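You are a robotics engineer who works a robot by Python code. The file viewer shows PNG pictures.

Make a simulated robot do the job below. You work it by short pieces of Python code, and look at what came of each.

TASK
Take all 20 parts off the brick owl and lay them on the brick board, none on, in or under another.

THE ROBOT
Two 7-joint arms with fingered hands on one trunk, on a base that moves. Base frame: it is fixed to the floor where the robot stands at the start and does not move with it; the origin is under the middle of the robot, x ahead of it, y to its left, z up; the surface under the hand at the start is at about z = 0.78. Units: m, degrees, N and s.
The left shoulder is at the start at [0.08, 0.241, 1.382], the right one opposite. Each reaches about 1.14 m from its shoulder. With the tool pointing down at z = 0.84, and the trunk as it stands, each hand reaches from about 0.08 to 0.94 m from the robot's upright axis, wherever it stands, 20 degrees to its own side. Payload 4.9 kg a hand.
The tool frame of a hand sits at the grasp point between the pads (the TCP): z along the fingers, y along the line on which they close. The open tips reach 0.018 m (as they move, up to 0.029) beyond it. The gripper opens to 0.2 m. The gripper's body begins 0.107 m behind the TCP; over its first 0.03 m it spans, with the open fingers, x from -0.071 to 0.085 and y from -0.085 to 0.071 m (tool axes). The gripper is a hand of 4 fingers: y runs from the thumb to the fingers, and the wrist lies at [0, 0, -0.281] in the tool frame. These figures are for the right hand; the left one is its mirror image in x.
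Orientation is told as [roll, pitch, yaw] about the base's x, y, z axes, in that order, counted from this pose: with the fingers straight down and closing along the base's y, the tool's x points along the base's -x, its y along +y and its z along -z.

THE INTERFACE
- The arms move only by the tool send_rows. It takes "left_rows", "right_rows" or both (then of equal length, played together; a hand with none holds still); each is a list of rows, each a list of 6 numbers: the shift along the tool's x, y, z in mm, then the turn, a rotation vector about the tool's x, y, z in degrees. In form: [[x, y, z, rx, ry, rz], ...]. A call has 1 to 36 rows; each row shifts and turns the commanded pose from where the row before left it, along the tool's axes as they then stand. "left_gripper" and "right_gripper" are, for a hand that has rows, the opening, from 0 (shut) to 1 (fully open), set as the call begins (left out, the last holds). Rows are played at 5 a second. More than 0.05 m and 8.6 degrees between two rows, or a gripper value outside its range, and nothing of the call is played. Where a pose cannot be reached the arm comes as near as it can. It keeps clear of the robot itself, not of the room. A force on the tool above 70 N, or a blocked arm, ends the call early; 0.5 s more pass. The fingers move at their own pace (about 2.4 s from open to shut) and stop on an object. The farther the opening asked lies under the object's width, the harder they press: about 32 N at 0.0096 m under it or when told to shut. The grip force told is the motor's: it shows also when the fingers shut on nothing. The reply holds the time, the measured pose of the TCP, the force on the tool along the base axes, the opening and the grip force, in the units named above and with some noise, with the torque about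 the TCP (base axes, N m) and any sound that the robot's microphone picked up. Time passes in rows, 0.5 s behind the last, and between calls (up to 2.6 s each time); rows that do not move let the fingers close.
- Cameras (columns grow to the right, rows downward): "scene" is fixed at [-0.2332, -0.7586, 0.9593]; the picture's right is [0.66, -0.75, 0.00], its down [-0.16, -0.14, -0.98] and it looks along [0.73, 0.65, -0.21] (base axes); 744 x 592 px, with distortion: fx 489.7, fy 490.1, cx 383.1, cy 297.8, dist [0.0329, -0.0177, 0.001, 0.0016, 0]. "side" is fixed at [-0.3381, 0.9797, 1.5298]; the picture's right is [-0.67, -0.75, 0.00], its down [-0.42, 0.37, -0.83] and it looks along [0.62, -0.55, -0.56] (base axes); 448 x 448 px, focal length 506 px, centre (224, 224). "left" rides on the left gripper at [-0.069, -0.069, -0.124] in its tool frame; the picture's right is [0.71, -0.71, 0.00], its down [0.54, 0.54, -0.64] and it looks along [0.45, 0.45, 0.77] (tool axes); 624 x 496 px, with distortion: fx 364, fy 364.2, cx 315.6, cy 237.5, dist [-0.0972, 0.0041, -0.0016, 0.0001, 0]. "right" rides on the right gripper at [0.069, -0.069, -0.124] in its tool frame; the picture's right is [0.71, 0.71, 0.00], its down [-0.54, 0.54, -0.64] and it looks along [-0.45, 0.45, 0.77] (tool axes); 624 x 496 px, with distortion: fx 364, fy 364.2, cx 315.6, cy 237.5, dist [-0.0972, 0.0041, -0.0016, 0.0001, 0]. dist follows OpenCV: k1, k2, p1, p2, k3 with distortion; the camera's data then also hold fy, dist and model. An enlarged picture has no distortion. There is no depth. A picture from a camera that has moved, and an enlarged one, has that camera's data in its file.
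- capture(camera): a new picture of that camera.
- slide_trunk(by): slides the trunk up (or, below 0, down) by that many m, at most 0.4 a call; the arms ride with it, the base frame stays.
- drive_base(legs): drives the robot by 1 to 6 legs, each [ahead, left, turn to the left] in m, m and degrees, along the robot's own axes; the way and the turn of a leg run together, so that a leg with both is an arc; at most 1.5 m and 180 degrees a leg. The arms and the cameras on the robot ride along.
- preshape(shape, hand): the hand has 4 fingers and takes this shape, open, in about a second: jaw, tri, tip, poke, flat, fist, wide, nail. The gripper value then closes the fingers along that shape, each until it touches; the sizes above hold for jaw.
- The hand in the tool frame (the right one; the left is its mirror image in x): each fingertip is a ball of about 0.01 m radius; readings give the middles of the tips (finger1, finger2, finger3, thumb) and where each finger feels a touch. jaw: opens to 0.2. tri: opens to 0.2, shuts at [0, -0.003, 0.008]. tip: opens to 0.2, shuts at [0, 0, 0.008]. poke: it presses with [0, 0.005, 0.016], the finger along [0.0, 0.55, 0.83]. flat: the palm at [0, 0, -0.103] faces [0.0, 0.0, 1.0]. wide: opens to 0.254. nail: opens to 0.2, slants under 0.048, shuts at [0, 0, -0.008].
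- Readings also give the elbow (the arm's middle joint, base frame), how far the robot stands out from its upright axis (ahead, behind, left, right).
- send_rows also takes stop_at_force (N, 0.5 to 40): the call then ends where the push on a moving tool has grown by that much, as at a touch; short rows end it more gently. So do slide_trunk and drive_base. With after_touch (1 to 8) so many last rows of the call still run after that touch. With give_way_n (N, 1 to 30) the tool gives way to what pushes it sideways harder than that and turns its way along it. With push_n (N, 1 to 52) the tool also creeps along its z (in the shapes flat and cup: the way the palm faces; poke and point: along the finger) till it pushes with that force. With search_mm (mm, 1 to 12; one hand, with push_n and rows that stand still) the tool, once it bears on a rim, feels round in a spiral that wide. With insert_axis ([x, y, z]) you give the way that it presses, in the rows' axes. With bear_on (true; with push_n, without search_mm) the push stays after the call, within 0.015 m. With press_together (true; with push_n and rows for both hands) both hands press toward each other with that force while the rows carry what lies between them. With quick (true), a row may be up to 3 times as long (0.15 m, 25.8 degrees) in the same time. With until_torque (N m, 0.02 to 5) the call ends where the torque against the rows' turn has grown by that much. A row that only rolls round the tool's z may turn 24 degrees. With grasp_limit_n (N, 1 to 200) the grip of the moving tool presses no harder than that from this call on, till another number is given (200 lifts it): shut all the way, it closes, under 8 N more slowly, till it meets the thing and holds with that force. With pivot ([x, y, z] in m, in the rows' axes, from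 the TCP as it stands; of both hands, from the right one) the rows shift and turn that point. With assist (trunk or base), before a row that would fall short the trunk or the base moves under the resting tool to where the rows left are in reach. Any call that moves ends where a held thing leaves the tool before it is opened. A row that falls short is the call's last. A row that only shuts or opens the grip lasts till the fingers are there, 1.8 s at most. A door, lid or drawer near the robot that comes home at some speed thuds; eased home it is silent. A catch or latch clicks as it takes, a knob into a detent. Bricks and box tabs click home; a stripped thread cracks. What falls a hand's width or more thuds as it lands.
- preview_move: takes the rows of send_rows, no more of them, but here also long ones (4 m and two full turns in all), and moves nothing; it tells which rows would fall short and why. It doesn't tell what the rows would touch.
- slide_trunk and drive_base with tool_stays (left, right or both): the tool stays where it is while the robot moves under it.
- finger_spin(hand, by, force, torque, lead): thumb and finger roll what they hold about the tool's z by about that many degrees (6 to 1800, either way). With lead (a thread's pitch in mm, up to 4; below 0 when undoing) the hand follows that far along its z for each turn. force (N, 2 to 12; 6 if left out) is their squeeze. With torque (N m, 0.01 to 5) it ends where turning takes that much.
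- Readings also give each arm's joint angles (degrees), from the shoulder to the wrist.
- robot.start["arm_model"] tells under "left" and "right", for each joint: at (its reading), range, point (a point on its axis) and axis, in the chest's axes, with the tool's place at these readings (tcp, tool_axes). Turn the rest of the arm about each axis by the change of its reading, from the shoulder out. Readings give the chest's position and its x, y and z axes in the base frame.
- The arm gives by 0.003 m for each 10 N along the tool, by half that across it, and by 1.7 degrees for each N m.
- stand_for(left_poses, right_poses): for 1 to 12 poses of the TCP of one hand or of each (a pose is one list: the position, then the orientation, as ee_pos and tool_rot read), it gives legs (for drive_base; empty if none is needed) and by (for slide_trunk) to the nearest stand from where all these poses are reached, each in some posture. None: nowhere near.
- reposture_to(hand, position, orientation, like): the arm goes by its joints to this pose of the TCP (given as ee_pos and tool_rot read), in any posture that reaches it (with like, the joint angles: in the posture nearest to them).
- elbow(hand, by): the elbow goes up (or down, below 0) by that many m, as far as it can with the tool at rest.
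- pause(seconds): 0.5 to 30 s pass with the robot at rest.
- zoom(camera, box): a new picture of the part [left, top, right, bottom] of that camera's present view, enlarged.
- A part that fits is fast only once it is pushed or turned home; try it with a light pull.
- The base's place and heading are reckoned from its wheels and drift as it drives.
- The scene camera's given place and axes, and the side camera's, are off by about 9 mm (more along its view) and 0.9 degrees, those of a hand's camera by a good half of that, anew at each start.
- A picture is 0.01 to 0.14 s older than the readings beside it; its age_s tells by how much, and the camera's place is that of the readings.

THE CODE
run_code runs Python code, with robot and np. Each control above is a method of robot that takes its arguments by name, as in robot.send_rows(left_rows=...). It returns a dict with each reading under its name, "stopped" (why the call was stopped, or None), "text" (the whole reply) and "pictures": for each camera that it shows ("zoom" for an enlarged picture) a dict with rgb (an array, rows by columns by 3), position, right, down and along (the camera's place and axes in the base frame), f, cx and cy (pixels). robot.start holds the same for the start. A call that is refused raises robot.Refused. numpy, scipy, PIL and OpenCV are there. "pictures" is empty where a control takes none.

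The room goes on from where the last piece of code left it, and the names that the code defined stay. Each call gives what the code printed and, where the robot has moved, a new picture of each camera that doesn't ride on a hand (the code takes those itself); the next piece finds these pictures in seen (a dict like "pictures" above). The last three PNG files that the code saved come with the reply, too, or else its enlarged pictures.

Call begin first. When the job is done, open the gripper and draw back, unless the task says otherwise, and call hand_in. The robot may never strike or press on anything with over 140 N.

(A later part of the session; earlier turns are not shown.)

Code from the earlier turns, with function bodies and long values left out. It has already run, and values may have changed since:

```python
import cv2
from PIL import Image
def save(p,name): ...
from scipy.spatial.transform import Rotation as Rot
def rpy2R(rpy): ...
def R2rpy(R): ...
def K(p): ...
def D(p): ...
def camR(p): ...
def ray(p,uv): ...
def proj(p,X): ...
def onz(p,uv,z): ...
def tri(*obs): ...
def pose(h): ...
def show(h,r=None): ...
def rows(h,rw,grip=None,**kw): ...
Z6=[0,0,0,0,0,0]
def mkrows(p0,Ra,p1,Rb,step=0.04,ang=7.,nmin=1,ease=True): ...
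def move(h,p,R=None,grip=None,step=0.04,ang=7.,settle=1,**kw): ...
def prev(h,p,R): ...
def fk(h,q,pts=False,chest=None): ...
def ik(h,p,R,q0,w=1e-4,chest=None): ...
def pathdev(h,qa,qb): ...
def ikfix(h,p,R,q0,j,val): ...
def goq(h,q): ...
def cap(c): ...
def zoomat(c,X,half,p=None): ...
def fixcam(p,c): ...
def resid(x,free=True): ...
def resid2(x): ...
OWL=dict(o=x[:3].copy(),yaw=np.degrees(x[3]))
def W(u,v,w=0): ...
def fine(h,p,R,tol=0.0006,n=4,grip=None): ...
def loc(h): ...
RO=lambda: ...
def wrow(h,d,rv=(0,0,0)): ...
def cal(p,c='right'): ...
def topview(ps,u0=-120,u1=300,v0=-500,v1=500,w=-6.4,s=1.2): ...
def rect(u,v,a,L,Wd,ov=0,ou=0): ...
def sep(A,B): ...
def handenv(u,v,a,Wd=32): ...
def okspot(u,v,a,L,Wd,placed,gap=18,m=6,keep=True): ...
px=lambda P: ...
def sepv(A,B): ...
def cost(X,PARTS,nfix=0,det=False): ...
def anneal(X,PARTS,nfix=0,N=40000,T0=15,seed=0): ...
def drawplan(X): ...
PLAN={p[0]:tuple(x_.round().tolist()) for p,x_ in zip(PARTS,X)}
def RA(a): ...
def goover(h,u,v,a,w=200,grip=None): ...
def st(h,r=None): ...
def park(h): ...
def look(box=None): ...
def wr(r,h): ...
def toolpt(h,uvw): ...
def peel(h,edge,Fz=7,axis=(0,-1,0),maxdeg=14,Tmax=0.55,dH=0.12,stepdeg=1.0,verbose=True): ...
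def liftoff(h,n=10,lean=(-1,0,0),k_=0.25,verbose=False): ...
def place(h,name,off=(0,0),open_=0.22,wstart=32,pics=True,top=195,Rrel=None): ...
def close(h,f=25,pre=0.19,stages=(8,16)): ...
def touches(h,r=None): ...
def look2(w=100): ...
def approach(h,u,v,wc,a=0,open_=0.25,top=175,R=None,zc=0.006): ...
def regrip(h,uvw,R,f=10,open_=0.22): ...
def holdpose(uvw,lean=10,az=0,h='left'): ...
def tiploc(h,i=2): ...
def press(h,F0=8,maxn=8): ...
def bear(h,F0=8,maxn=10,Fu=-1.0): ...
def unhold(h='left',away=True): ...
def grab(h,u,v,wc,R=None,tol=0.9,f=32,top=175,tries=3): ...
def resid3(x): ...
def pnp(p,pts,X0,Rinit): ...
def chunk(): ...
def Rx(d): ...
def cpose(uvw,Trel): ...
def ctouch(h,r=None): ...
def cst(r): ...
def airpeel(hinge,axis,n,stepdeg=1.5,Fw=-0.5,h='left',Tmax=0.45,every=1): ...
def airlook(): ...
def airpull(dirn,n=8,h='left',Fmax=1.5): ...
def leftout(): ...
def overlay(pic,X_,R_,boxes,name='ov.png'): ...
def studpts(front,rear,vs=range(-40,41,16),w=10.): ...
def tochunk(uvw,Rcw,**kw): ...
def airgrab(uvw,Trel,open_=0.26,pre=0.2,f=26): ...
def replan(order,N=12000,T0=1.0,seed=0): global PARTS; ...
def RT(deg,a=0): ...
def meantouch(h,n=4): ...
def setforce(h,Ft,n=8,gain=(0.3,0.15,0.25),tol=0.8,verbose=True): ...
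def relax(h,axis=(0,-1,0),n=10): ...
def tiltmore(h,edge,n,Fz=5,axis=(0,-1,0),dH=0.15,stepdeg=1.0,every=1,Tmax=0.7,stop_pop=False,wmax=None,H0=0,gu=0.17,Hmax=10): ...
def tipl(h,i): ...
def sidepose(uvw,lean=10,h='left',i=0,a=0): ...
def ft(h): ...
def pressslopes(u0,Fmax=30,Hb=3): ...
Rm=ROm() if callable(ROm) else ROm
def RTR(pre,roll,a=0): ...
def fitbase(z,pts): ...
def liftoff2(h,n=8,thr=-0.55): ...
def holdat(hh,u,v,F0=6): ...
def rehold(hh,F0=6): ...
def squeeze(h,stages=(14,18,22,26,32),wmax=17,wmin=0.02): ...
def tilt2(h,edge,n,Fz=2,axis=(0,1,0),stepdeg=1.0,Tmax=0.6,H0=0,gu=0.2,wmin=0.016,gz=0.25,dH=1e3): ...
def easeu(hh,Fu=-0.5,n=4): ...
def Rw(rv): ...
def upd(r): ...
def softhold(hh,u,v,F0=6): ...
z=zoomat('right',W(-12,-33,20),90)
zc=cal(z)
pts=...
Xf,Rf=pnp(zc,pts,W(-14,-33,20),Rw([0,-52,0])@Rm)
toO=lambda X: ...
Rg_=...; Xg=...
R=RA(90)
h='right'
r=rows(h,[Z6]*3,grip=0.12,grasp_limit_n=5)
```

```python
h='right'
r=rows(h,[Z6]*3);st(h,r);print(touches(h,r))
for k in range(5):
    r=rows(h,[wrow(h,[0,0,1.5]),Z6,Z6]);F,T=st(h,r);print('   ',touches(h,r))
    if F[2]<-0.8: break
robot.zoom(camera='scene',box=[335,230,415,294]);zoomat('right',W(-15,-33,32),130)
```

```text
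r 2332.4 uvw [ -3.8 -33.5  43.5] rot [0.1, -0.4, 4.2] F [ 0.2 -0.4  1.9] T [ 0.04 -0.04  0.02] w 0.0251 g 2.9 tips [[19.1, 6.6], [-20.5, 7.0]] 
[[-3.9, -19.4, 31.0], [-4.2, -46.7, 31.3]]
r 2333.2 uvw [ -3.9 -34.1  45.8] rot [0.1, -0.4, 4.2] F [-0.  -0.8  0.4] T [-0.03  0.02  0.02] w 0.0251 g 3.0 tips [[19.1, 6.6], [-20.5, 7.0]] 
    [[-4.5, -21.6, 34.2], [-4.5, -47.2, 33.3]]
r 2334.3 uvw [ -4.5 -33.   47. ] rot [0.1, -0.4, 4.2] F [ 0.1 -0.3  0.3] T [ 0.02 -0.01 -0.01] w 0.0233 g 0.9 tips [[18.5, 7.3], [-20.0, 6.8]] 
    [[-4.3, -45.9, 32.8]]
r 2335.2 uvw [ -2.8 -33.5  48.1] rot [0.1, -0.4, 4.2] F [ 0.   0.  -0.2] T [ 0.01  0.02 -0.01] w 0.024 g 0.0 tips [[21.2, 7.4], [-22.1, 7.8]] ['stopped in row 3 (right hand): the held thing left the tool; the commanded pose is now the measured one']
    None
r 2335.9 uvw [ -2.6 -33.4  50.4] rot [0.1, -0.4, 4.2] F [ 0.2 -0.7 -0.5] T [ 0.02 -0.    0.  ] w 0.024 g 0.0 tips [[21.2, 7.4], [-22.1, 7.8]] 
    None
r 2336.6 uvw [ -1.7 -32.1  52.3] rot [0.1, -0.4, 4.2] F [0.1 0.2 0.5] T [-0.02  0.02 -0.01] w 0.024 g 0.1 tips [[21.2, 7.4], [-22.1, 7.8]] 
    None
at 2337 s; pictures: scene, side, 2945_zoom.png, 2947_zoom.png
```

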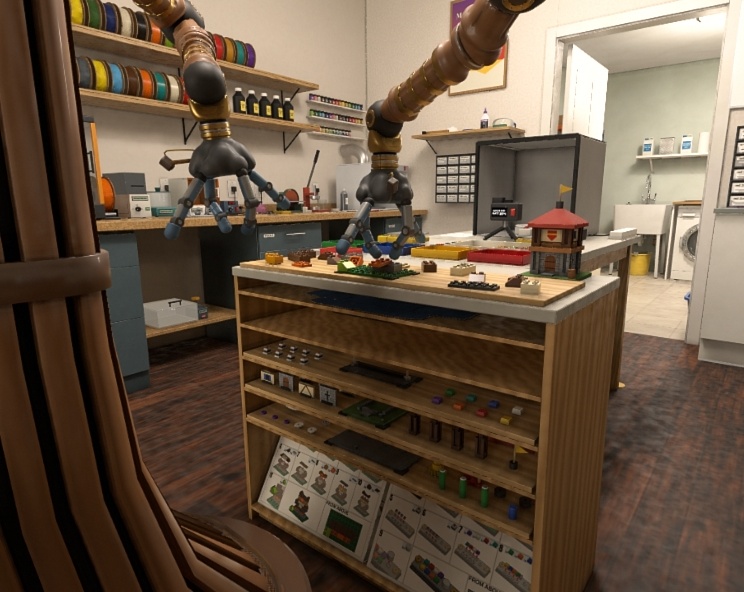

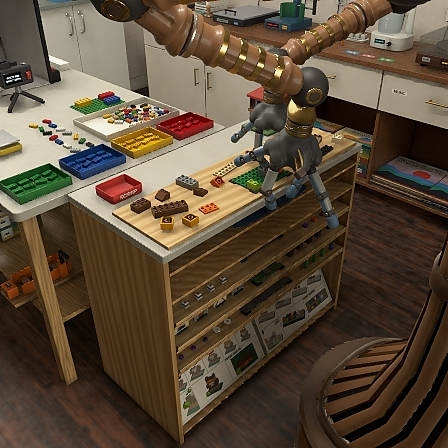

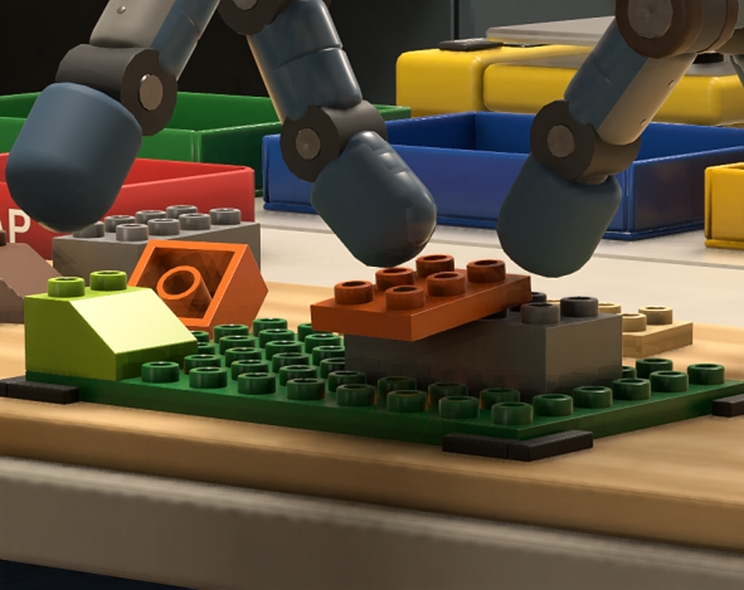

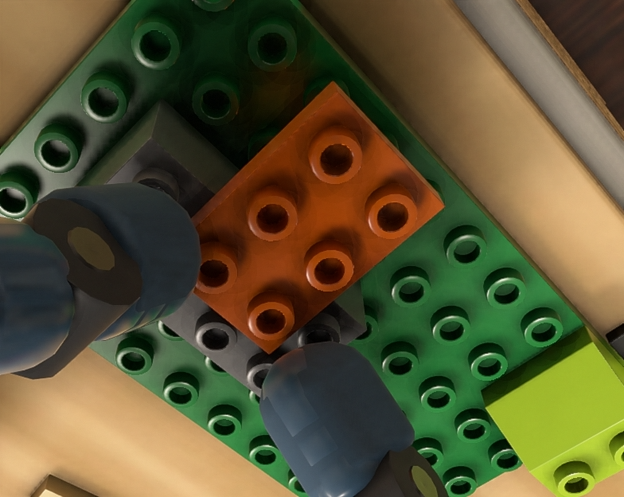

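```python
h='right';R=RA(90)
r=rows(h,[wrow(h,[0,0,3])]*2+[Z6]*2,grip=0.25)
r=move(h,W(-28,-33,56),R,step=0.01,settle=2);fine(h,W(-28,-33,56),R,tol=0.001,n=2)
r=move(h,W(-28,-33,30.5),R,step=0.004,settle=2,stop_at_force=2.5);st(h,r)
if not r['stopped']: fine(h,W(-28,-33,30.0),R,tol=0.0005,n=4);st(h)
r=rows(h,[Z6]*3,grip=0.185);st(h,r)
print([tipl(h,i) for i in range(4)],touches(h))
robot.zoom(camera='scene',box=[335,230,415,294]);zoomat('right',W(-25,-33,22),130)
```

```text
r 2342.3 uvw [-26.7 -31.3  30.5] rot [0.0, 0.3, 3.9] F [-0.3 -0.  -0.2] T [ 0.03 -0.01 -0.02] w 0.0503 g 0.0 tips [[33.8, 8.1], [-35.7, 8.2]] 
r 2343.2 uvw [-28.  -33.4  29.8] rot [0.4, -0.1, 3.8] F [0.1 0.1 0.2] T [ 0.03 -0.01  0.  ] w 0.0503 g 0.0 tips [[33.8, 8.1], [-35.7, 8.2]] 
r 2344.9 uvw [-28.  -33.5  29.8] rot [0.4, -0.1, 3.8] F [ 0.  -0.1  0.1] T [ 0.06 -0.01  0.01] w 0.0357 g 0.1 tips [[28.0, 7.9], [-27.8, 8.2]] 
[array([-171. ,  -33.9,   40.7]), array([-28.6,  -5.5,  22.1]), array([115.8, -34.4,  40.9]), array([-28.6, -61.3,  21.4])] None
at 2345 s; pictures: scene, side, 2955_zoom.png, 2957_zoom.png
```

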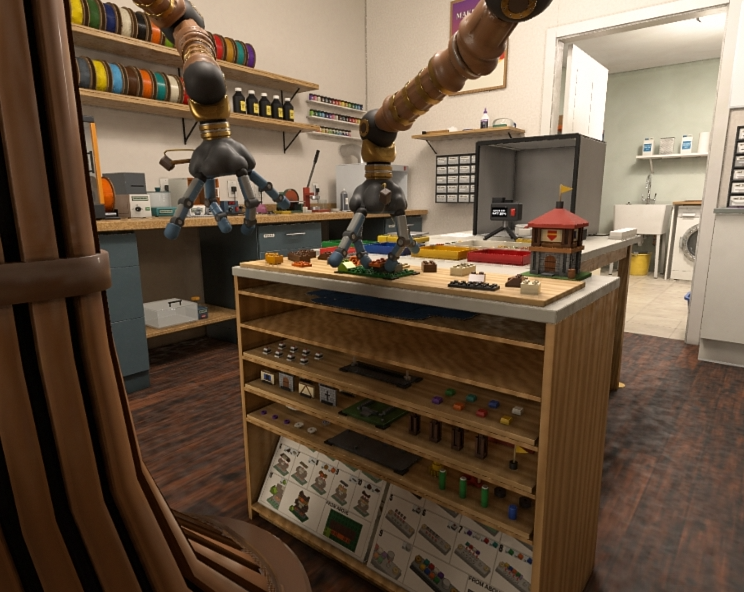

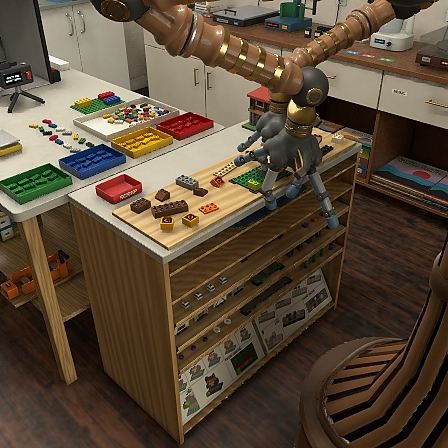

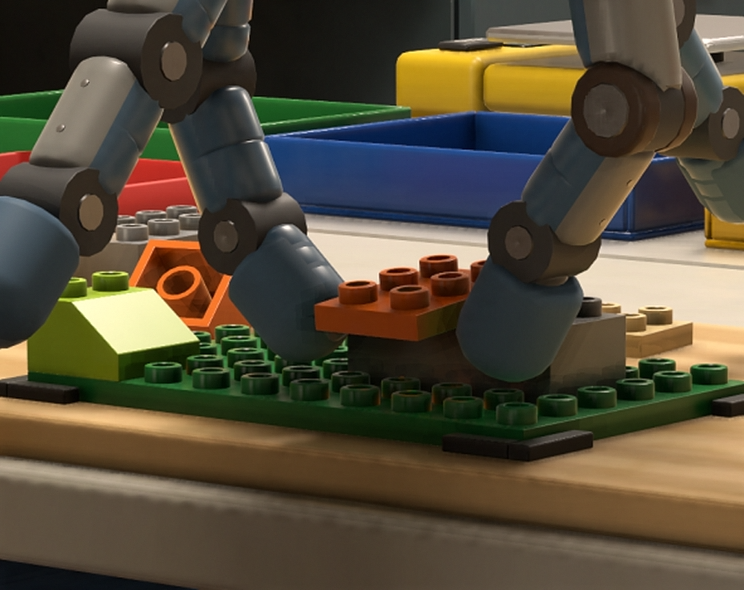

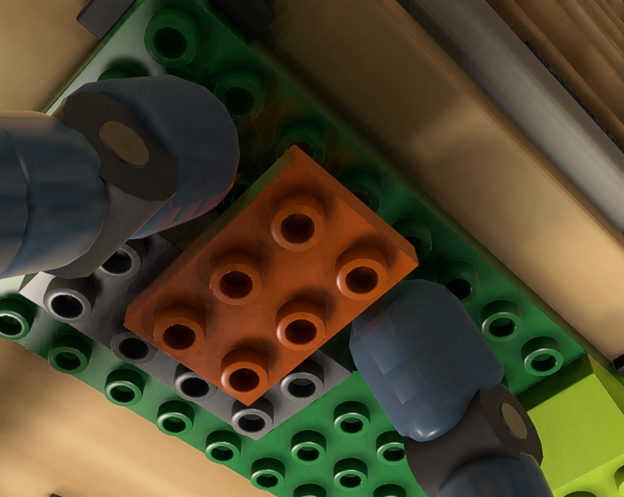

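```python
h='right'
r=rows(h,[Z6]*3,grip=0.15,grasp_limit_n=2);st(h,r);print(touches(h,r))
r=rows(h,[Z6]*3,grip=0.10,grasp_limit_n=5);st(h,r);print(touches(h,r))
if r[h+'_grip_width']>0.028:
    r=rows(h,[Z6]*3,grip=0.0,grasp_limit_n=9);st(h,r);print(touches(h,r))
robot.zoom(camera='scene',box=[335,230,415,294]);zoomat('right',W(-25,-33,22),130)
```

```text
r 2346.4 uvw [-28.  -33.5  29.8] rot [0.4, -0.1, 3.8] F [-0.  -0.2  0. ] T [ 0.01 -0.02  0.04] w 0.0333 g 1.6 tips [[24.2, 7.5], [-25.0, 7.6]] 
[[-28.2, -17.8, 22.8], [-27.4, -48.6, 22.1]]
r 2347.4 uvw [-28.  -33.4  29.8] rot [0.4, -0.1, 3.8] F [0.  0.2 0.1] T [ 0.01  0.03 -0.01] w 0.0331 g 5.0 tips [[23.4, 7.7], [-24.6, 6.8]] 
[[-27.6, -18.0, 22.5], [-28.0, -49.6, 23.4]]
r 2348.2 uvw [-27.9 -33.6  29.8] rot [0.4, -0.1, 3.8] F [-0.1  0.5 -0.1] T [ 0.    0.03 -0.02] w 0.0298 g 8.9 tips [[23.4, 7.7], [-22.8, 8.1]] 
[[-28.1, -18.5, 22.6], [-28.3, -48.8, 21.5]]
at 2348 s; pictures: scene, side, 2962_zoom.png, 2964_zoom.png
```

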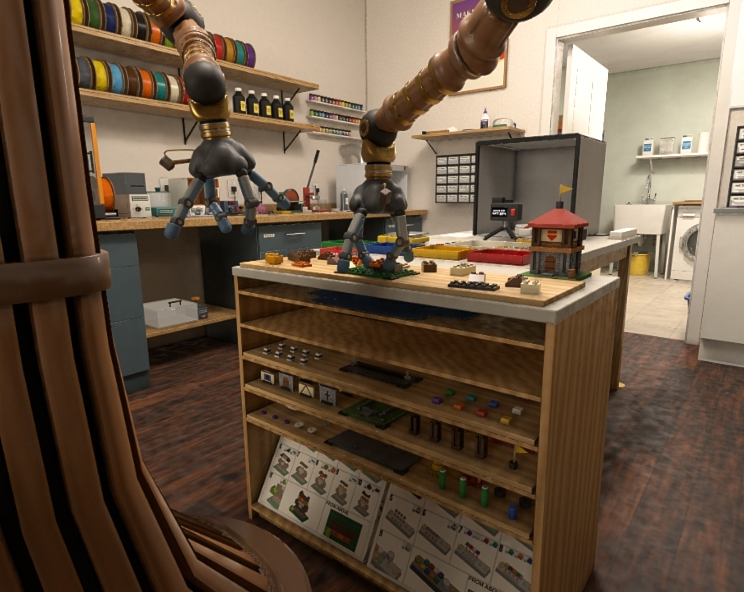

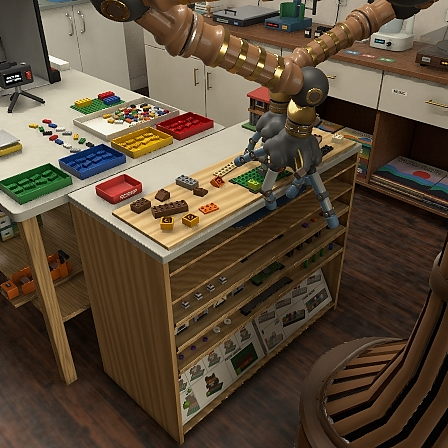

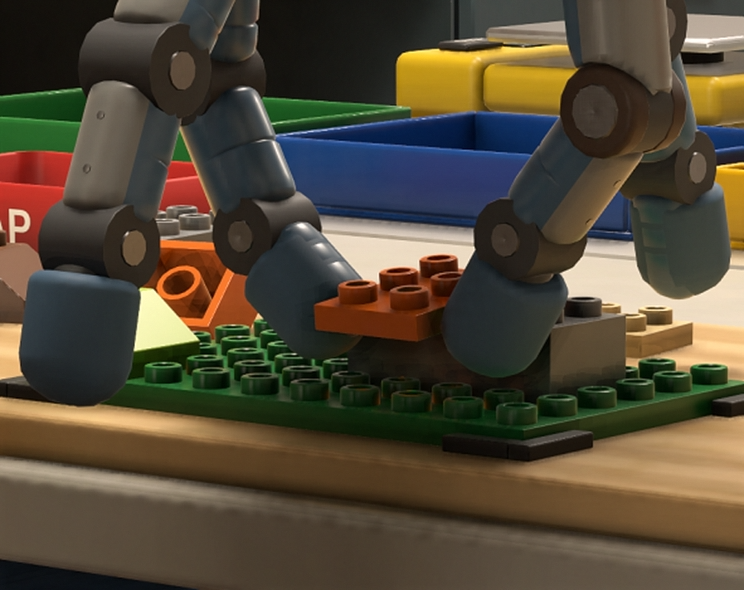

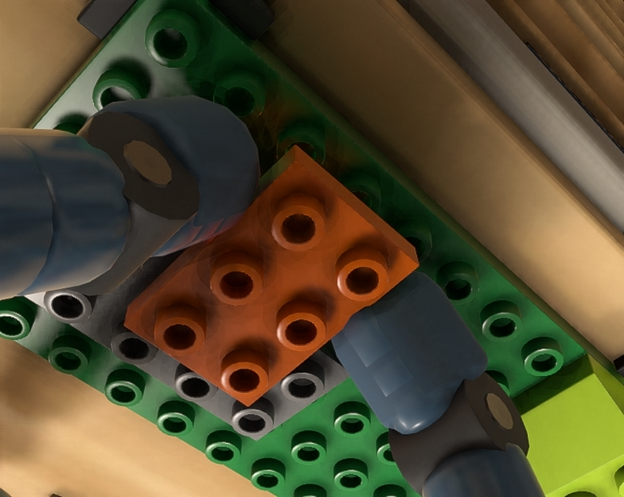

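```python
h='right'
r=rows(h,[Z6]*2,grip=0.0,grasp_limit_n=12);st(h,r)
for k in range(9):
    r=rows(h,[wrow(h,[0,0,0],[0,-1.6,0]),Z6,Z6],pivot=toolpt(h,(-11.5,-33,19.4)));F,T=st(h,r);print('   ',touches(h,r))
    if r['stopped'] or F[2]>6 or r[h+'_grip_width']<0.026: break
robot.zoom(camera='scene',box=[335,230,415,294]);zoomat('right',W(-25,-33,22),130)
```

```text
r 2348.9 uvw [-28.  -33.6  29.8] rot [0.4, -0.1, 3.8] F [-0.1 -0.2 -0.1] T [-0.02 -0.01 -0.02] w 0.0296 g 12.3 tips [[23.4, 7.7], [-22.8, 8.1]] 
r 2349.5 uvw [-27.7 -33.   30.2] rot [0.0, -1.8, 3.9] F [-0.1 -0.1  0.1] T [-0.03  0.    0.  ] w 0.0296 g 11.8 tips [[23.4, 7.7], [-22.8, 8.1]] 
    [[-27.6, -17.1, 23.3], [-27.6, -49.0, 21.5]]
r 2350.2 uvw [-28.3 -34.3  30. ] rot [0.2, -3.3, 4.0] F [ 0.5  0.5 -0.1] T [0.   0.01 0.  ] w 0.0295 g 12.7 tips [[23.4, 7.7], [-22.6, 7.1]] 
    [[-27.4, -18.7, 23.4], [-26.6, -50.0, 22.3]]
r 2351.0 uvw [-28.8 -34.1  29.5] rot [0.2, -5.1, 3.9] F [0.9 0.4 0.3] T [ 0.01 -0.    0.02] w 0.0295 g 11.6 tips [[23.4, 7.7], [-23.8, 8.2]] 
    [[-28.1, -18.2, 22.4], [-28.3, -49.6, 21.7]]
r 2351.7 uvw [-30.4 -34.   28.6] rot [0.1, -6.5, 3.9] F [ 1.3  0.4 -0.2] T [-0.01  0.02  0.03] w 0.0294 g 12.2 tips [[23.4, 7.7], [-23.3, 7.2]] 
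    [[-30.4, -18.1, 21.8], [-29.6, -50.0, 21.2]]
r 2352.4 uvw [-31.6 -34.5  27.7] rot [0.1, -8.1, 3.8] F [1.4 0.1 0.5] T [-0.02 -0.05 -0.01] w 0.0294 g 12.1 tips [[23.5, 7.4], [-23.3, 7.2]] 
    [[-29.4, -18.7, 21.0], [-30.8, -51.1, 20.4]]
r 2353.2 uvw [-30.1 -34.5  27.4] rot [0.1, -9.7, 4.0] F [ 1.3 -0.1  0.2] T [-0.03  0.02 -0.02] w 0.0294 g 12.0 tips [[22.6, 6.6], [-23.1, 8.2]] 
    [[-29.3, -18.6, 21.1], [-28.6, -50.5, 19.8]]
r 2353.9 uvw [-31.1 -33.9  27.4] rot [-0.1, -11.3, 3.8] F [ 1.2 -0.3  0.2] T [ 0.02 -0.02 -0.02] w 0.0293 g 12.0 tips [[22.6, 6.6], [-23.1, 8.2]] 
    [[-29.8, -17.4, 20.6], [-30.0, -49.9, 19.8]]
r 2354.8 uvw [-29.9 -32.7  26.2] rot [0.2, -12.8, 3.9] F [-0.1 -0.  -0.1] T [-0.01 -0.01 -0.02] w 0.0293 g 11.9 tips [[23.1, 5.9], [-23.1, 8.2]] 
    [[-29.1, -16.7, 18.9], [-28.4, -48.7, 18.1]]
r 2355.5 uvw [-32.8 -33.6  25. ] rot [0.2, -14.3, 4.0] F [-0.2  0.1 -0.1] T [-0.02  0.    0.02] w 0.0294 g 12.1 tips [[23.2, 6.9], [-23.1, 6.3]] 
    [[-31.0, -17.2, 18.6], [-31.2, -49.9, 18.2]]
at 2356 s; pictures: scene, side, 2976_zoom.png, 2978_zoom.png
```

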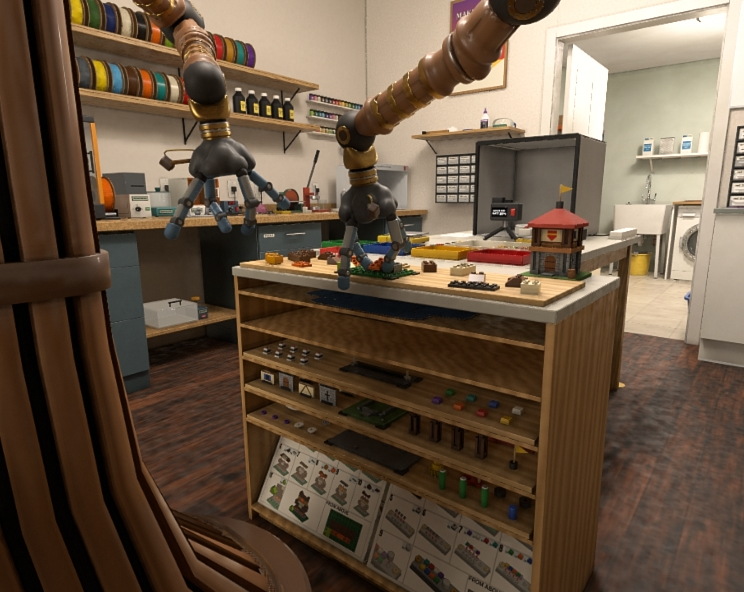

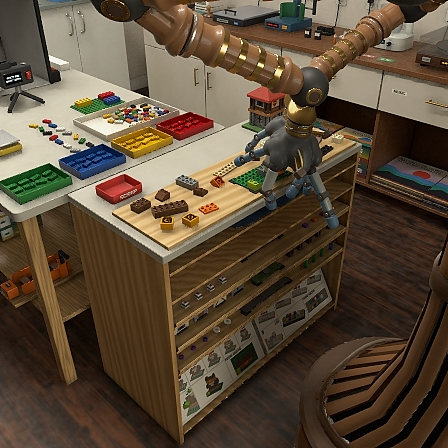

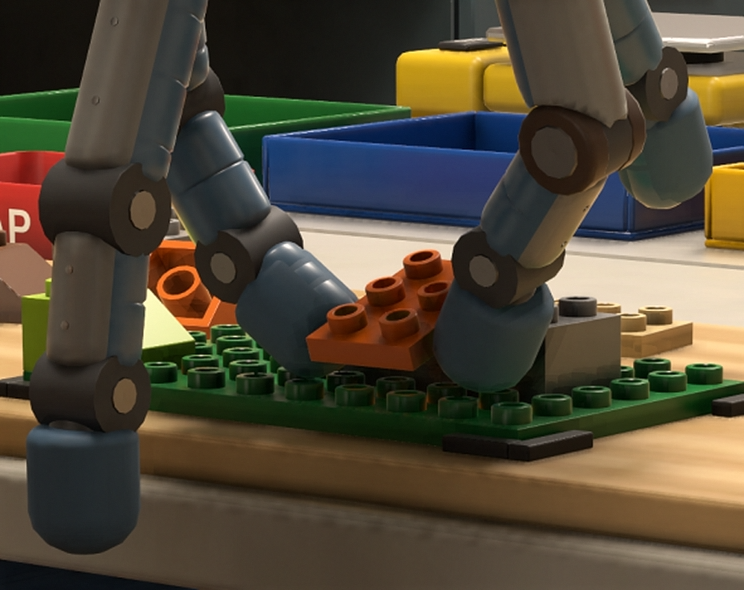

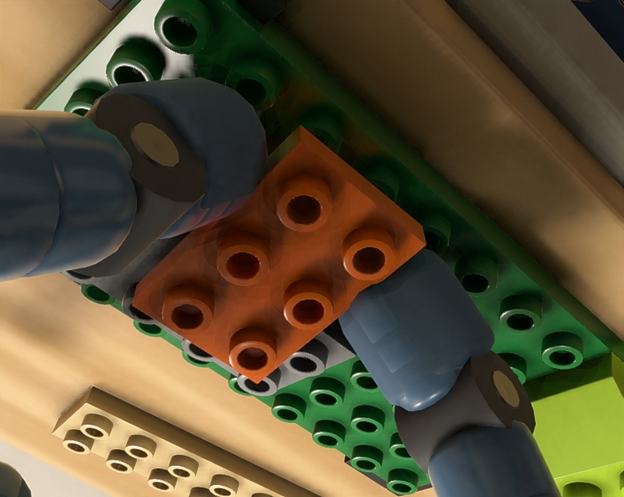

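```python
h='right'
for k in range(5):
    r=rows(h,[wrow(h,[-0.3,0,1.6])]+[Z6]*3);F,T=st(h,r)
    if F[2]<-0.6 or r['stopped']: break
robot.zoom(camera='scene',box=[335,230,415,294]);zoomat('right',W(-25,-33,28),130)
```

```text
r 2356.6 uvw [-31.8 -34.3  27.2] rot [0.2, -14.3, 4.0] F [-0.4 -0.  -0.1] T [-0.02  0.01 -0.01] w 0.0294 g 11.8 tips [[23.2, 6.9], [-23.1, 6.3]] 
r 2357.5 uvw [-31.4 -33.3  28.4] rot [0.2, -14.3, 4.0] F [-0.3 -0.5 -0.2] T [0.01 0.03 0.01] w 0.0294 g 12.3 tips [[23.0, 6.9], [-23.1, 6.3]] 
r 2358.4 uvw [-31.9 -34.   30.9] rot [0.2, -14.3, 4.0] F [-0.2  0.4  0.2] T [ 0.01 -0.    0.  ] w 0.0294 g 11.9 tips [[23.0, 6.9], [-23.1, 6.3]] 
r 2359.3 uvw [-31.5 -33.8  32.1] rot [0.2, -14.3, 4.0] F [ 0.3  0.3 -0. ] T [-0.01  0.01 -0.02] w 0.0294 g 11.8 tips [[23.0, 6.9], [-23.1, 6.3]] 
r 2360.2 uvw [-33.4 -35.7  33.9] rot [0.2, -14.3, 4.0] F [-0.1  0.2  0.5] T [ 0.    0.01 -0.03] w 0.0293 g 11.9 tips [[22.9, 7.2], [-23.1, 6.3]]
at 2360 s; pictures: scene, side, 2985_zoom.png, 2987_zoom.png
```

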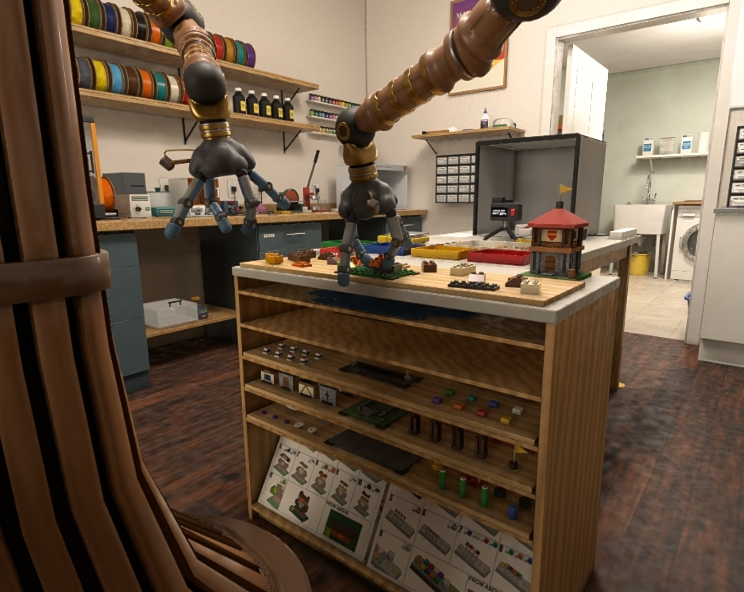

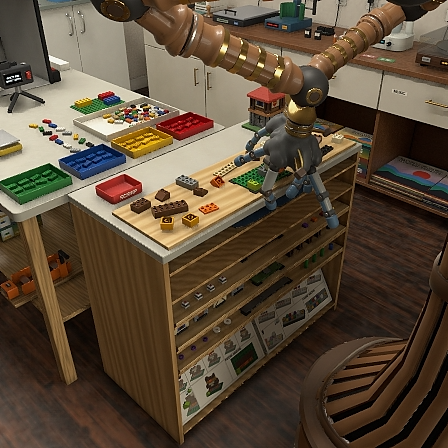

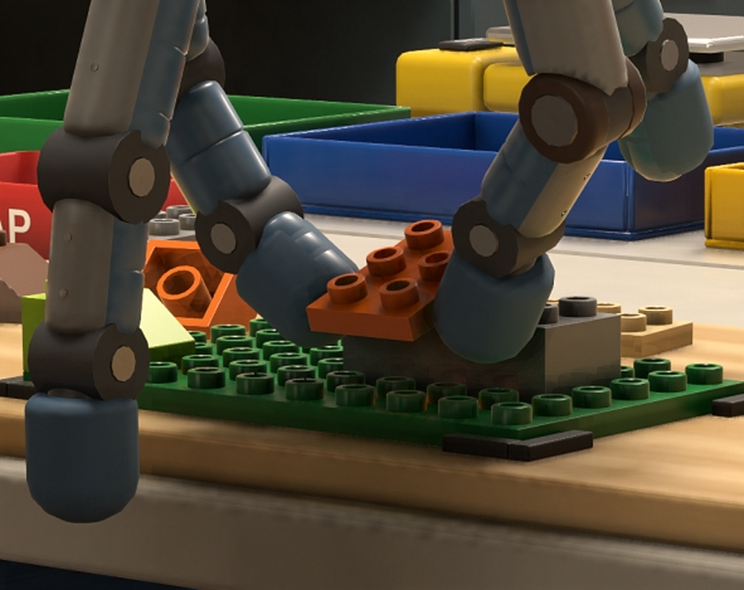

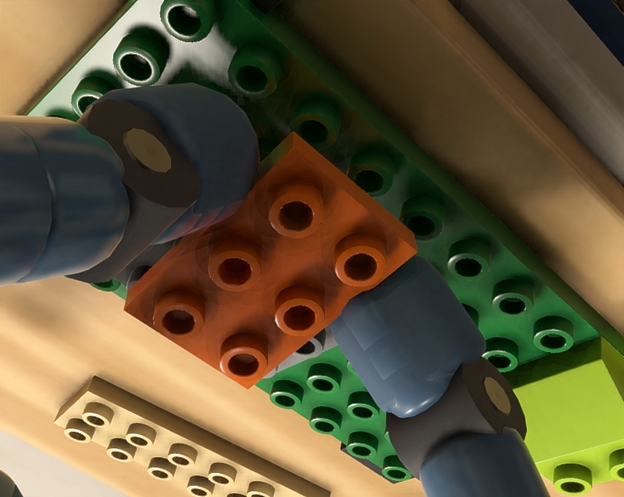

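```python
h='right'
r=rows(h,[wrow(h,[0,0,10])]*2+[wrow(h,[0,-3,20])]*3+[Z6]);st(h,r)
r=move(h,W(-20,-80,160),RA(90),step=0.02,ang=5,settle=1);st(h,r)
r=move(h,W(0,-250,195),RA(0),step=0.03,ang=6,settle=1);st(h,r)
PLAN['footR']=(98,-366,0)
place(h,'footR',off=(-8,0),open_=0.22,wstart=30)
robot.zoom(camera='scene',box=[430,230,590,320])
```

```text
r 2361.8 uvw [-33.5 -42.2 115.7] rot [0.2, -14.3, 4.0] F [0.  0.  0.6] T [-0.01 -0.01  0.02] w 0.0293 g 11.9 tips [[22.9, 7.2], [-23.1, 6.3]] 
r 2363.8 uvw [-19.5 -79.4 157.3] rot [-0.2, -0.3, 3.5] F [-0.5  0.2  0.2] T [-0.02 -0.03 -0.01] w 0.0293 g 11.4 tips [[22.7, 7.1], [-23.1, 6.3]] 
r 2368.3 uvw [   0.1 -251.7  197.1] rot [0.0, -0.1, -86.0] F [ 0.8 -0.2 -1. ] T [-0.01 -0.02  0.02] w 0.0293 g 12.1 tips [[23.3, 6.7], [-23.1, 6.3]] 
r 2376.8 uvw [  96.7 -359.4   14. ] rot [-0.2, 0.7, -85.9] F [-1.9 -0.6  4.3] T [ 0.02 -0.03 -0.01] w 0.0134 g 0.0 tips [[16.1, 8.2], [-16.0, 7.8]] ['stopped in row 14 (right hand): the held thing left the tool; the commanded pose is now the measured one']
r 2379.8 uvw [  97.9 -358.1   73.9] rot [0.1, 0.5, -85.8] F [-1.2 -0.2  1.2] T [-0.01  0.02  0.  ] w 0.0443 g 0.1 tips [[31.8, 8.2], [-32.8, 7.8]]
at 2381 s; pictures: scene, side, 3001_zoom.png, 3003_zoom.png
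```

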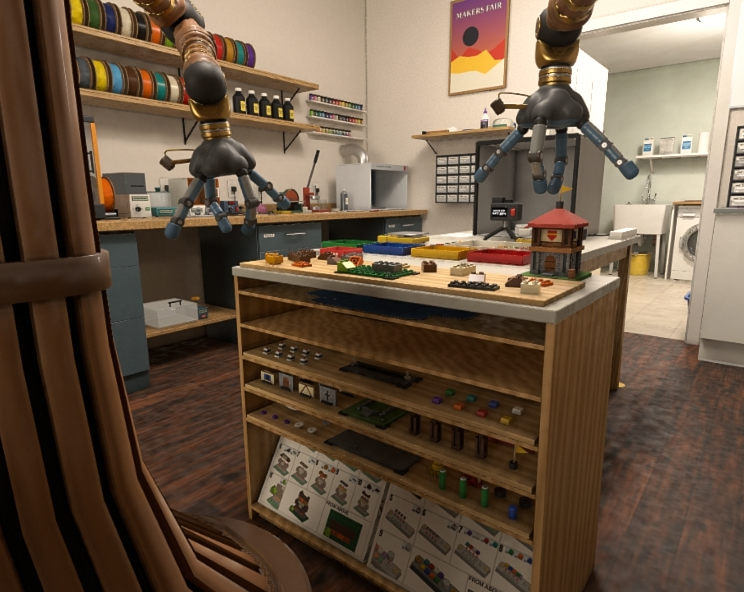

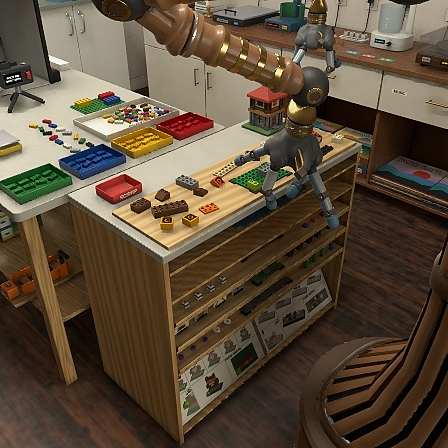

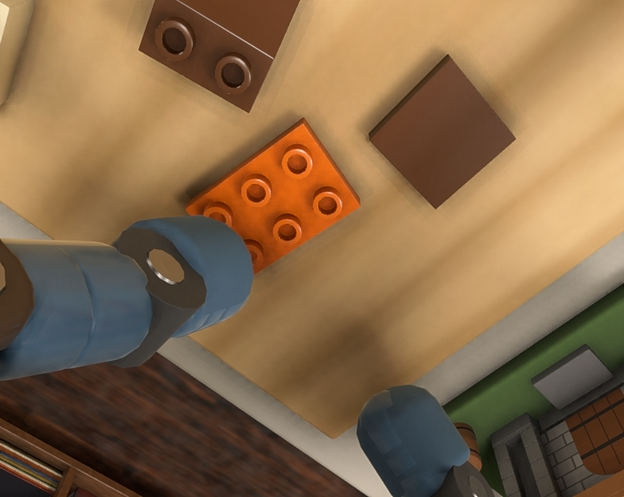

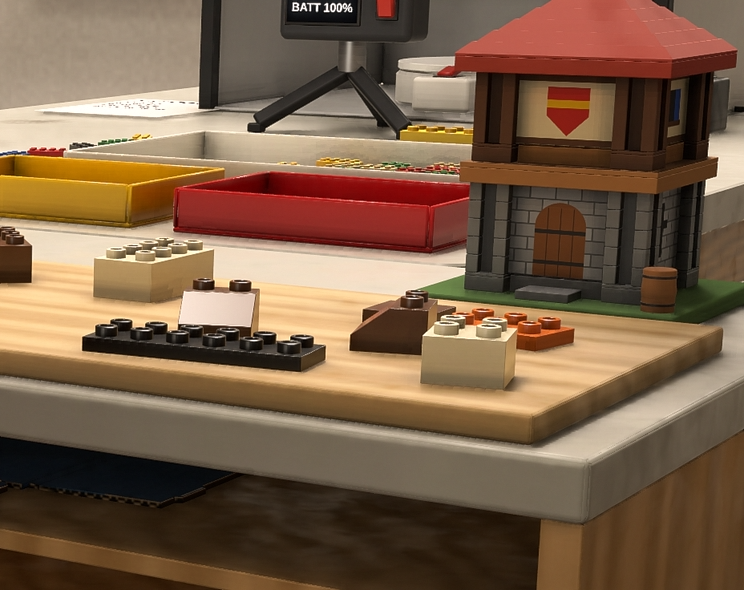

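```python
h='right';hh='left'
r=move(h,W(20,-190,230),RA(45),step=0.03,ang=6,settle=3,grip=0.7);st(h,r)
z=zoomat('right',W(40,-200,0),230)
zc=cal(z)
im=z['rgb'].copy()
def mark(im,zc,u,v,rad=12,col=(255,0,0),w=-6.4):
    P=np.array([W(u+rad*np.cos(t),v+rad*np.sin(t),w) for t in np.linspace(0,6.283,20)])
    cv2.polylines(im,[proj(zc,P).round().astype(np.int32)],True,col,1)
u,v,a=-8,-146,52
s=np.array([-np.sin(np.radians(a)),np.cos(np.radians(a))]);c=np.array([s[1],-s[0]])
for k in (-145,-116,116,145): mark(im,zc,*(np.array([u,v])+k*s))
for k in (-55,-30,30,55): mark(im,zc,*(np.array([u,v])+k*c),col=(0,0,255))
P=np.array([W(*(np.array([u,v])+i*32*s+j*16*c),-6.4) for i,j in((1,1),(1,-1),(-1,-1),(-1,1))]);cv2.polylines(im,[proj(zc,P).round().astype(np.int32)],True,(0,255,0),1)
Image.fromarray(im).save('chk.png')
```

```text
r 2384.1 uvw [  19.  -188.7  228.6] rot [-0.3, -0.3, -41.3] F [0.4 0.2 0. ] T [-0.02 -0.02 -0.02] w 0.1406 g 0.0 tips [[78.4, 9.7], [-79.2, 8.1]]
at 2384 s; pictures: scene, side, chk.png
```

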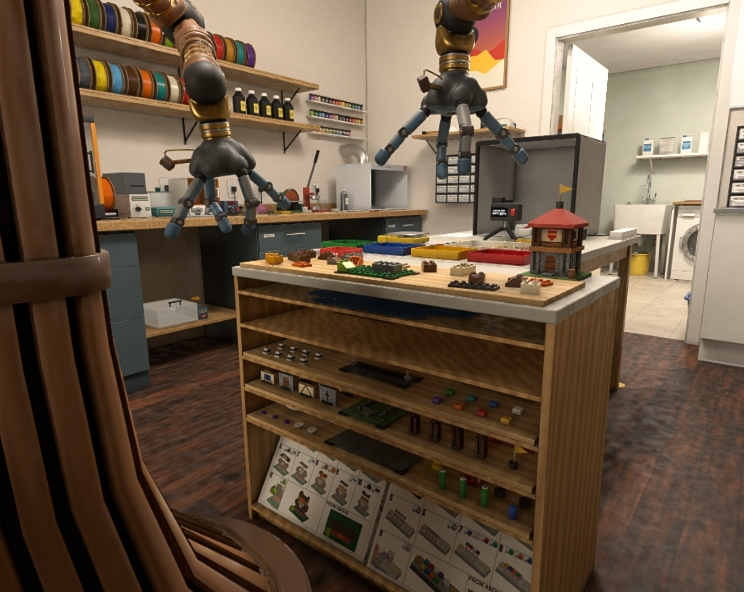

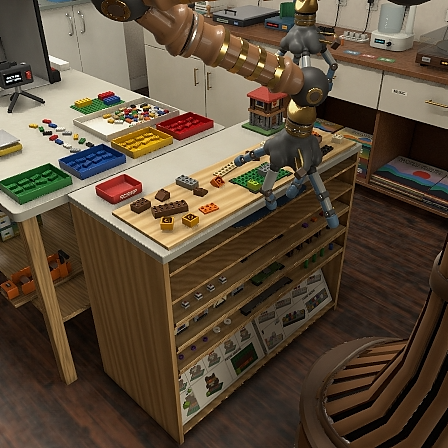

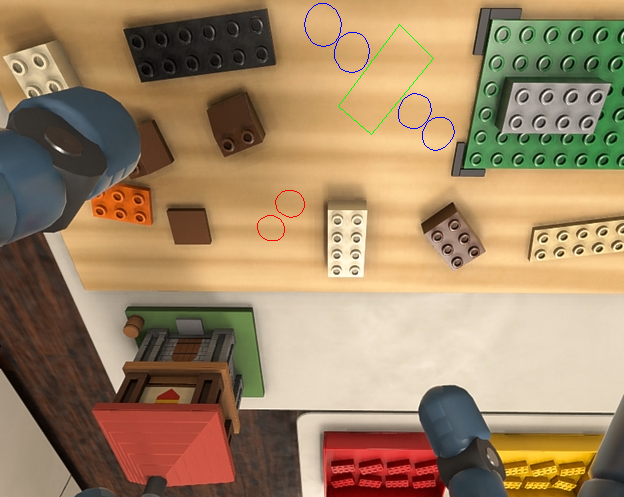

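```python
h='right';hh='left';PLAN['greyR']=(-4,-150,52)
r=upd(robot.preshape(shape='nail',hand='right'))
r=move(h,W(20,-110,200),RA(0),step=0.03,ang=6,settle=2,grip=0.235)
p,R=holdpose((-50,15,90),h=hh);r=move(hh,p,R,step=0.025,settle=1);st(hh,r)
p,R=holdpose((-30,15,35),h=hh);r=move(hh,p,R,step=0.012,settle=2);st(hh,r)
softhold(hh,-29,15,6)
r=move(h,W(3.2,-30.5,110),RA(0),step=0.025,settle=1)
r=move(h,W(3.2,-30.5,40),RA(0),step=0.015,settle=2);fine(h,W(3.2,-30.5,40),RA(0),tol=0.0008,n=3);st(h);print(ft(h))
robot.zoom(camera='scene',box=[335,230,415,294]);robot.zoom(camera='side',box=[222,145,292,215]);zoomat('right',W(3,-33,15),150)
```

```text
l 2391.7 uvw [-191.2   15.4   52.3] rot [-0.2, 10.2, -176.3] F [ 0.6 -0.1 -0.2] T [-0.02 -0.01 -0.04] w 0.0485 g 0.1 tips [[33.2, 7.9], [-34.3, 7.6]] 
l 2393.6 uvw [-172.7   17.7   -3.4] rot [0.0, 9.7, -176.2] F [-0.2 -0.4 -0.2] T [ 0.01 -0.02 -0.03] w 0.0485 g 0.0 tips [[33.2, 7.9], [-34.3, 7.6]] 
l 2395.4 uvw [-171.    14.1  -15.6] rot [0.0, 9.7, -176.2] F [-0.1  0.2 -0.1] T [-0.   -0.01 -0.01] w 0.0485 g 0.0 tips [[33.2, 7.9], [-34.3, 7.6]] 
    [-29.1  13.6  21.9]
l 2408.9 uvw [-173.4   14.1  -35.4] rot [0.1, 11.5, -175.9] F [-3.  -0.7  5.6] T [-0.   -1.39 -0.08] w 0.0485 g 0.0 tips [[33.2, 7.9], [-34.3, 7.6]] 
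   tip [-30.1  14.7  10.5] None
r 2413.6 uvw [  3.8 -30.2  40.2] rot [0.1, 0.0, -86.3] F [-0.1  0.   0.4] T [-0.02  0.02 -0.04] w 0.0479 g 0.0 tips [[32.7, -8.1], [-32.9, -8.1]] 
[[145.4, -0.6, -12.6], [-0.5, 32.7, -8.1], [-143.6, 0.5, -10.5], [0.0, -32.9, -8.1]]
at 2414 s; pictures: scene, side, 3040_zoom.png, 3041_zoom.png, 3043_zoom.png
```

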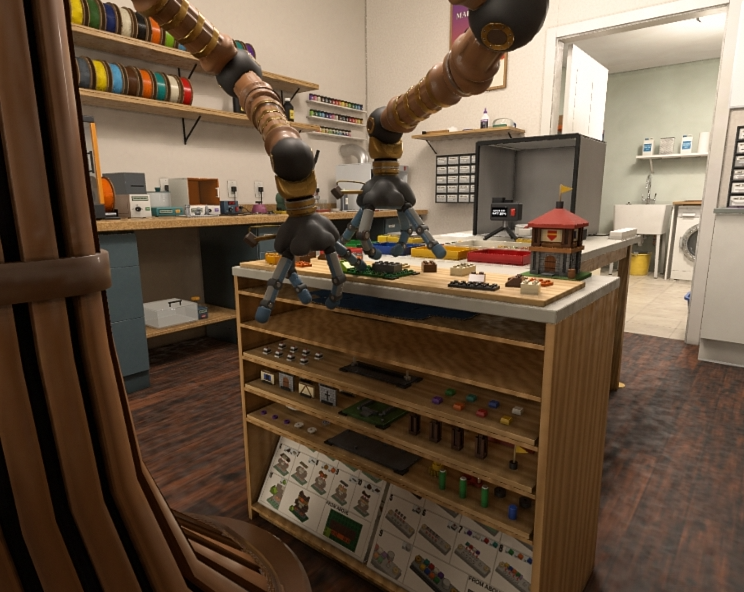

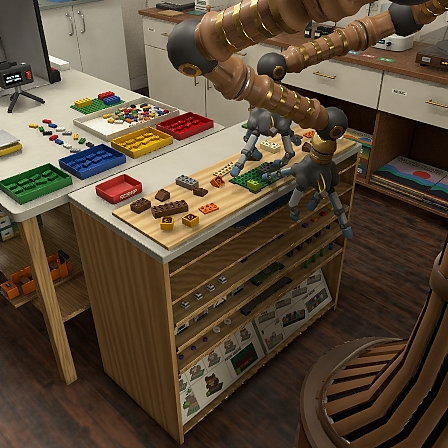

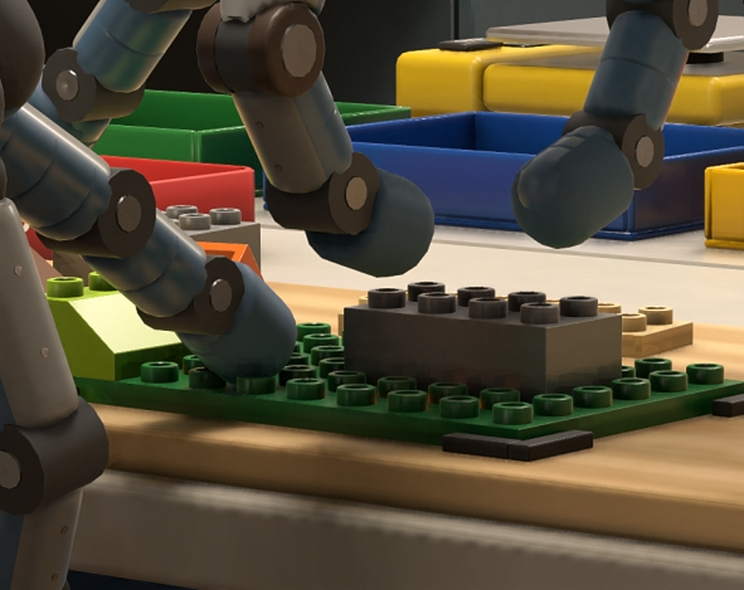

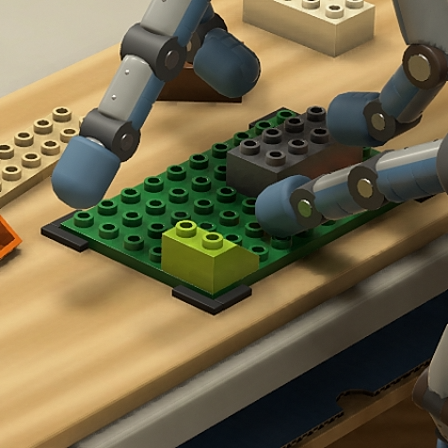

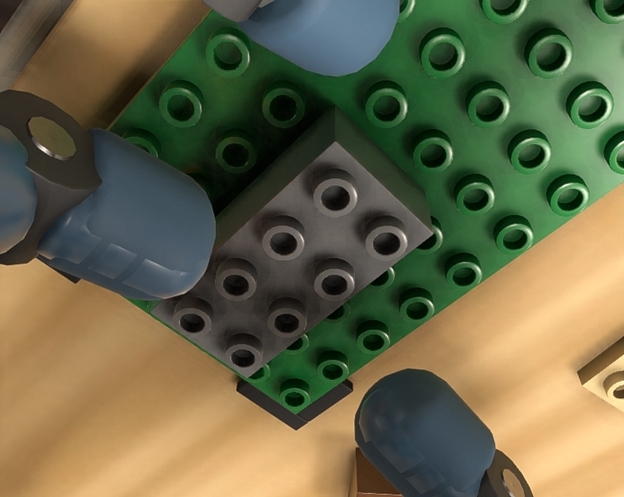

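```python
h='right';hh='left'
r=move(h,W(3.0,-30.5,11),RA(0),step=0.004,settle=2,stop_at_force=3);st(h,r)
if not r['stopped']:
    fine(h,W(3.0,-30.5,9.2),RA(0),tol=0.0006,n=3);st(h);print(touches(h))
    r=rows(h,[Z6]*3,grip=0.19);st(h,r)
    for g in (4,9,14,19):
        r=rows(h,[Z6]*3,grip=0.0,grasp_limit_n=g);F,T=st(h,r);print('    ',touches(h,r),ft(h))
        if F[2]>8: break
r=rows(hh,[Z6]*3);st(hh,r)
robot.zoom(camera='scene',box=[335,230,415,294]);robot.zoom(camera='side',box=[222,145,292,215]);zoomat('right',W(3,-33,15),150)
```

```text
r 2416.2 uvw [  3.3 -30.6  10.6] rot [0.1, 0.0, -86.3] F [-0.2 -0.1  0.2] T [ 0.01 -0.   -0.01] w 0.0479 g 0.1 tips [[32.7, -8.1], [-32.9, -8.1]] 
r 2418.9 uvw [  3.3 -31.3   9.6] rot [-0.4, -0.3, -86.3] F [-0.2  0.2 -0.3] T [-0.05 -0.03 -0.01] w 0.0479 g 0.1 tips [[32.7, -8.1], [-32.9, -8.1]] 
None
r 2419.9 uvw [  4.2 -30.7   9.3] rot [-0.4, -0.3, -86.3] F [-0.1 -0.2  0.1] T [-0.   -0.02 -0.01] w 0.0374 g 0.1 tips [[28.9, -7.7], [-28.8, -7.6]] 
r 2421.4 uvw [  3.8 -31.6  12.3] rot [-0.4, -0.2, -86.3] F [-0.1 -0.   3.4] T [ 0.03 -0.03  0.02] w 0.0211 g 4.2 tips [[22.2, -6.7], [-20.9, -7.2]] 
     None [[138.2, 0.0, -6.1], [0.5, 22.2, -6.7], [-134.6, 0.7, -4.3], [-0.1, -20.9, -7.2]]
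r 2422.5 uvw [  2.7 -31.4  14.3] rot [-0.4, -0.2, -86.3] F [-0.5 -0.6 10.8] T [ 0.05 -0.    0.01] w 0.0212 g 9.3 tips [[20.6, -7.2], [-21.6, -8.1]] 
     None [[117.4, 0.4, 5.3], [0.2, 20.6, -7.2], [-117.0, 0.5, 6.1], [0.1, -21.6, -8.1]]
l 2423.3 uvw [-173.5   14.5  -35.5] rot [0.1, 11.4, -175.9] F [-2.7 -0.   5.5] T [-0.02 -1.53 -0.07] w 0.0485 g 0.1 tips [[33.2, 7.9], [-34.3, 7.6]]
at 2423 s; pictures: scene, side, 3053_zoom.png, 3054_zoom.png, 3056_zoom.png
```

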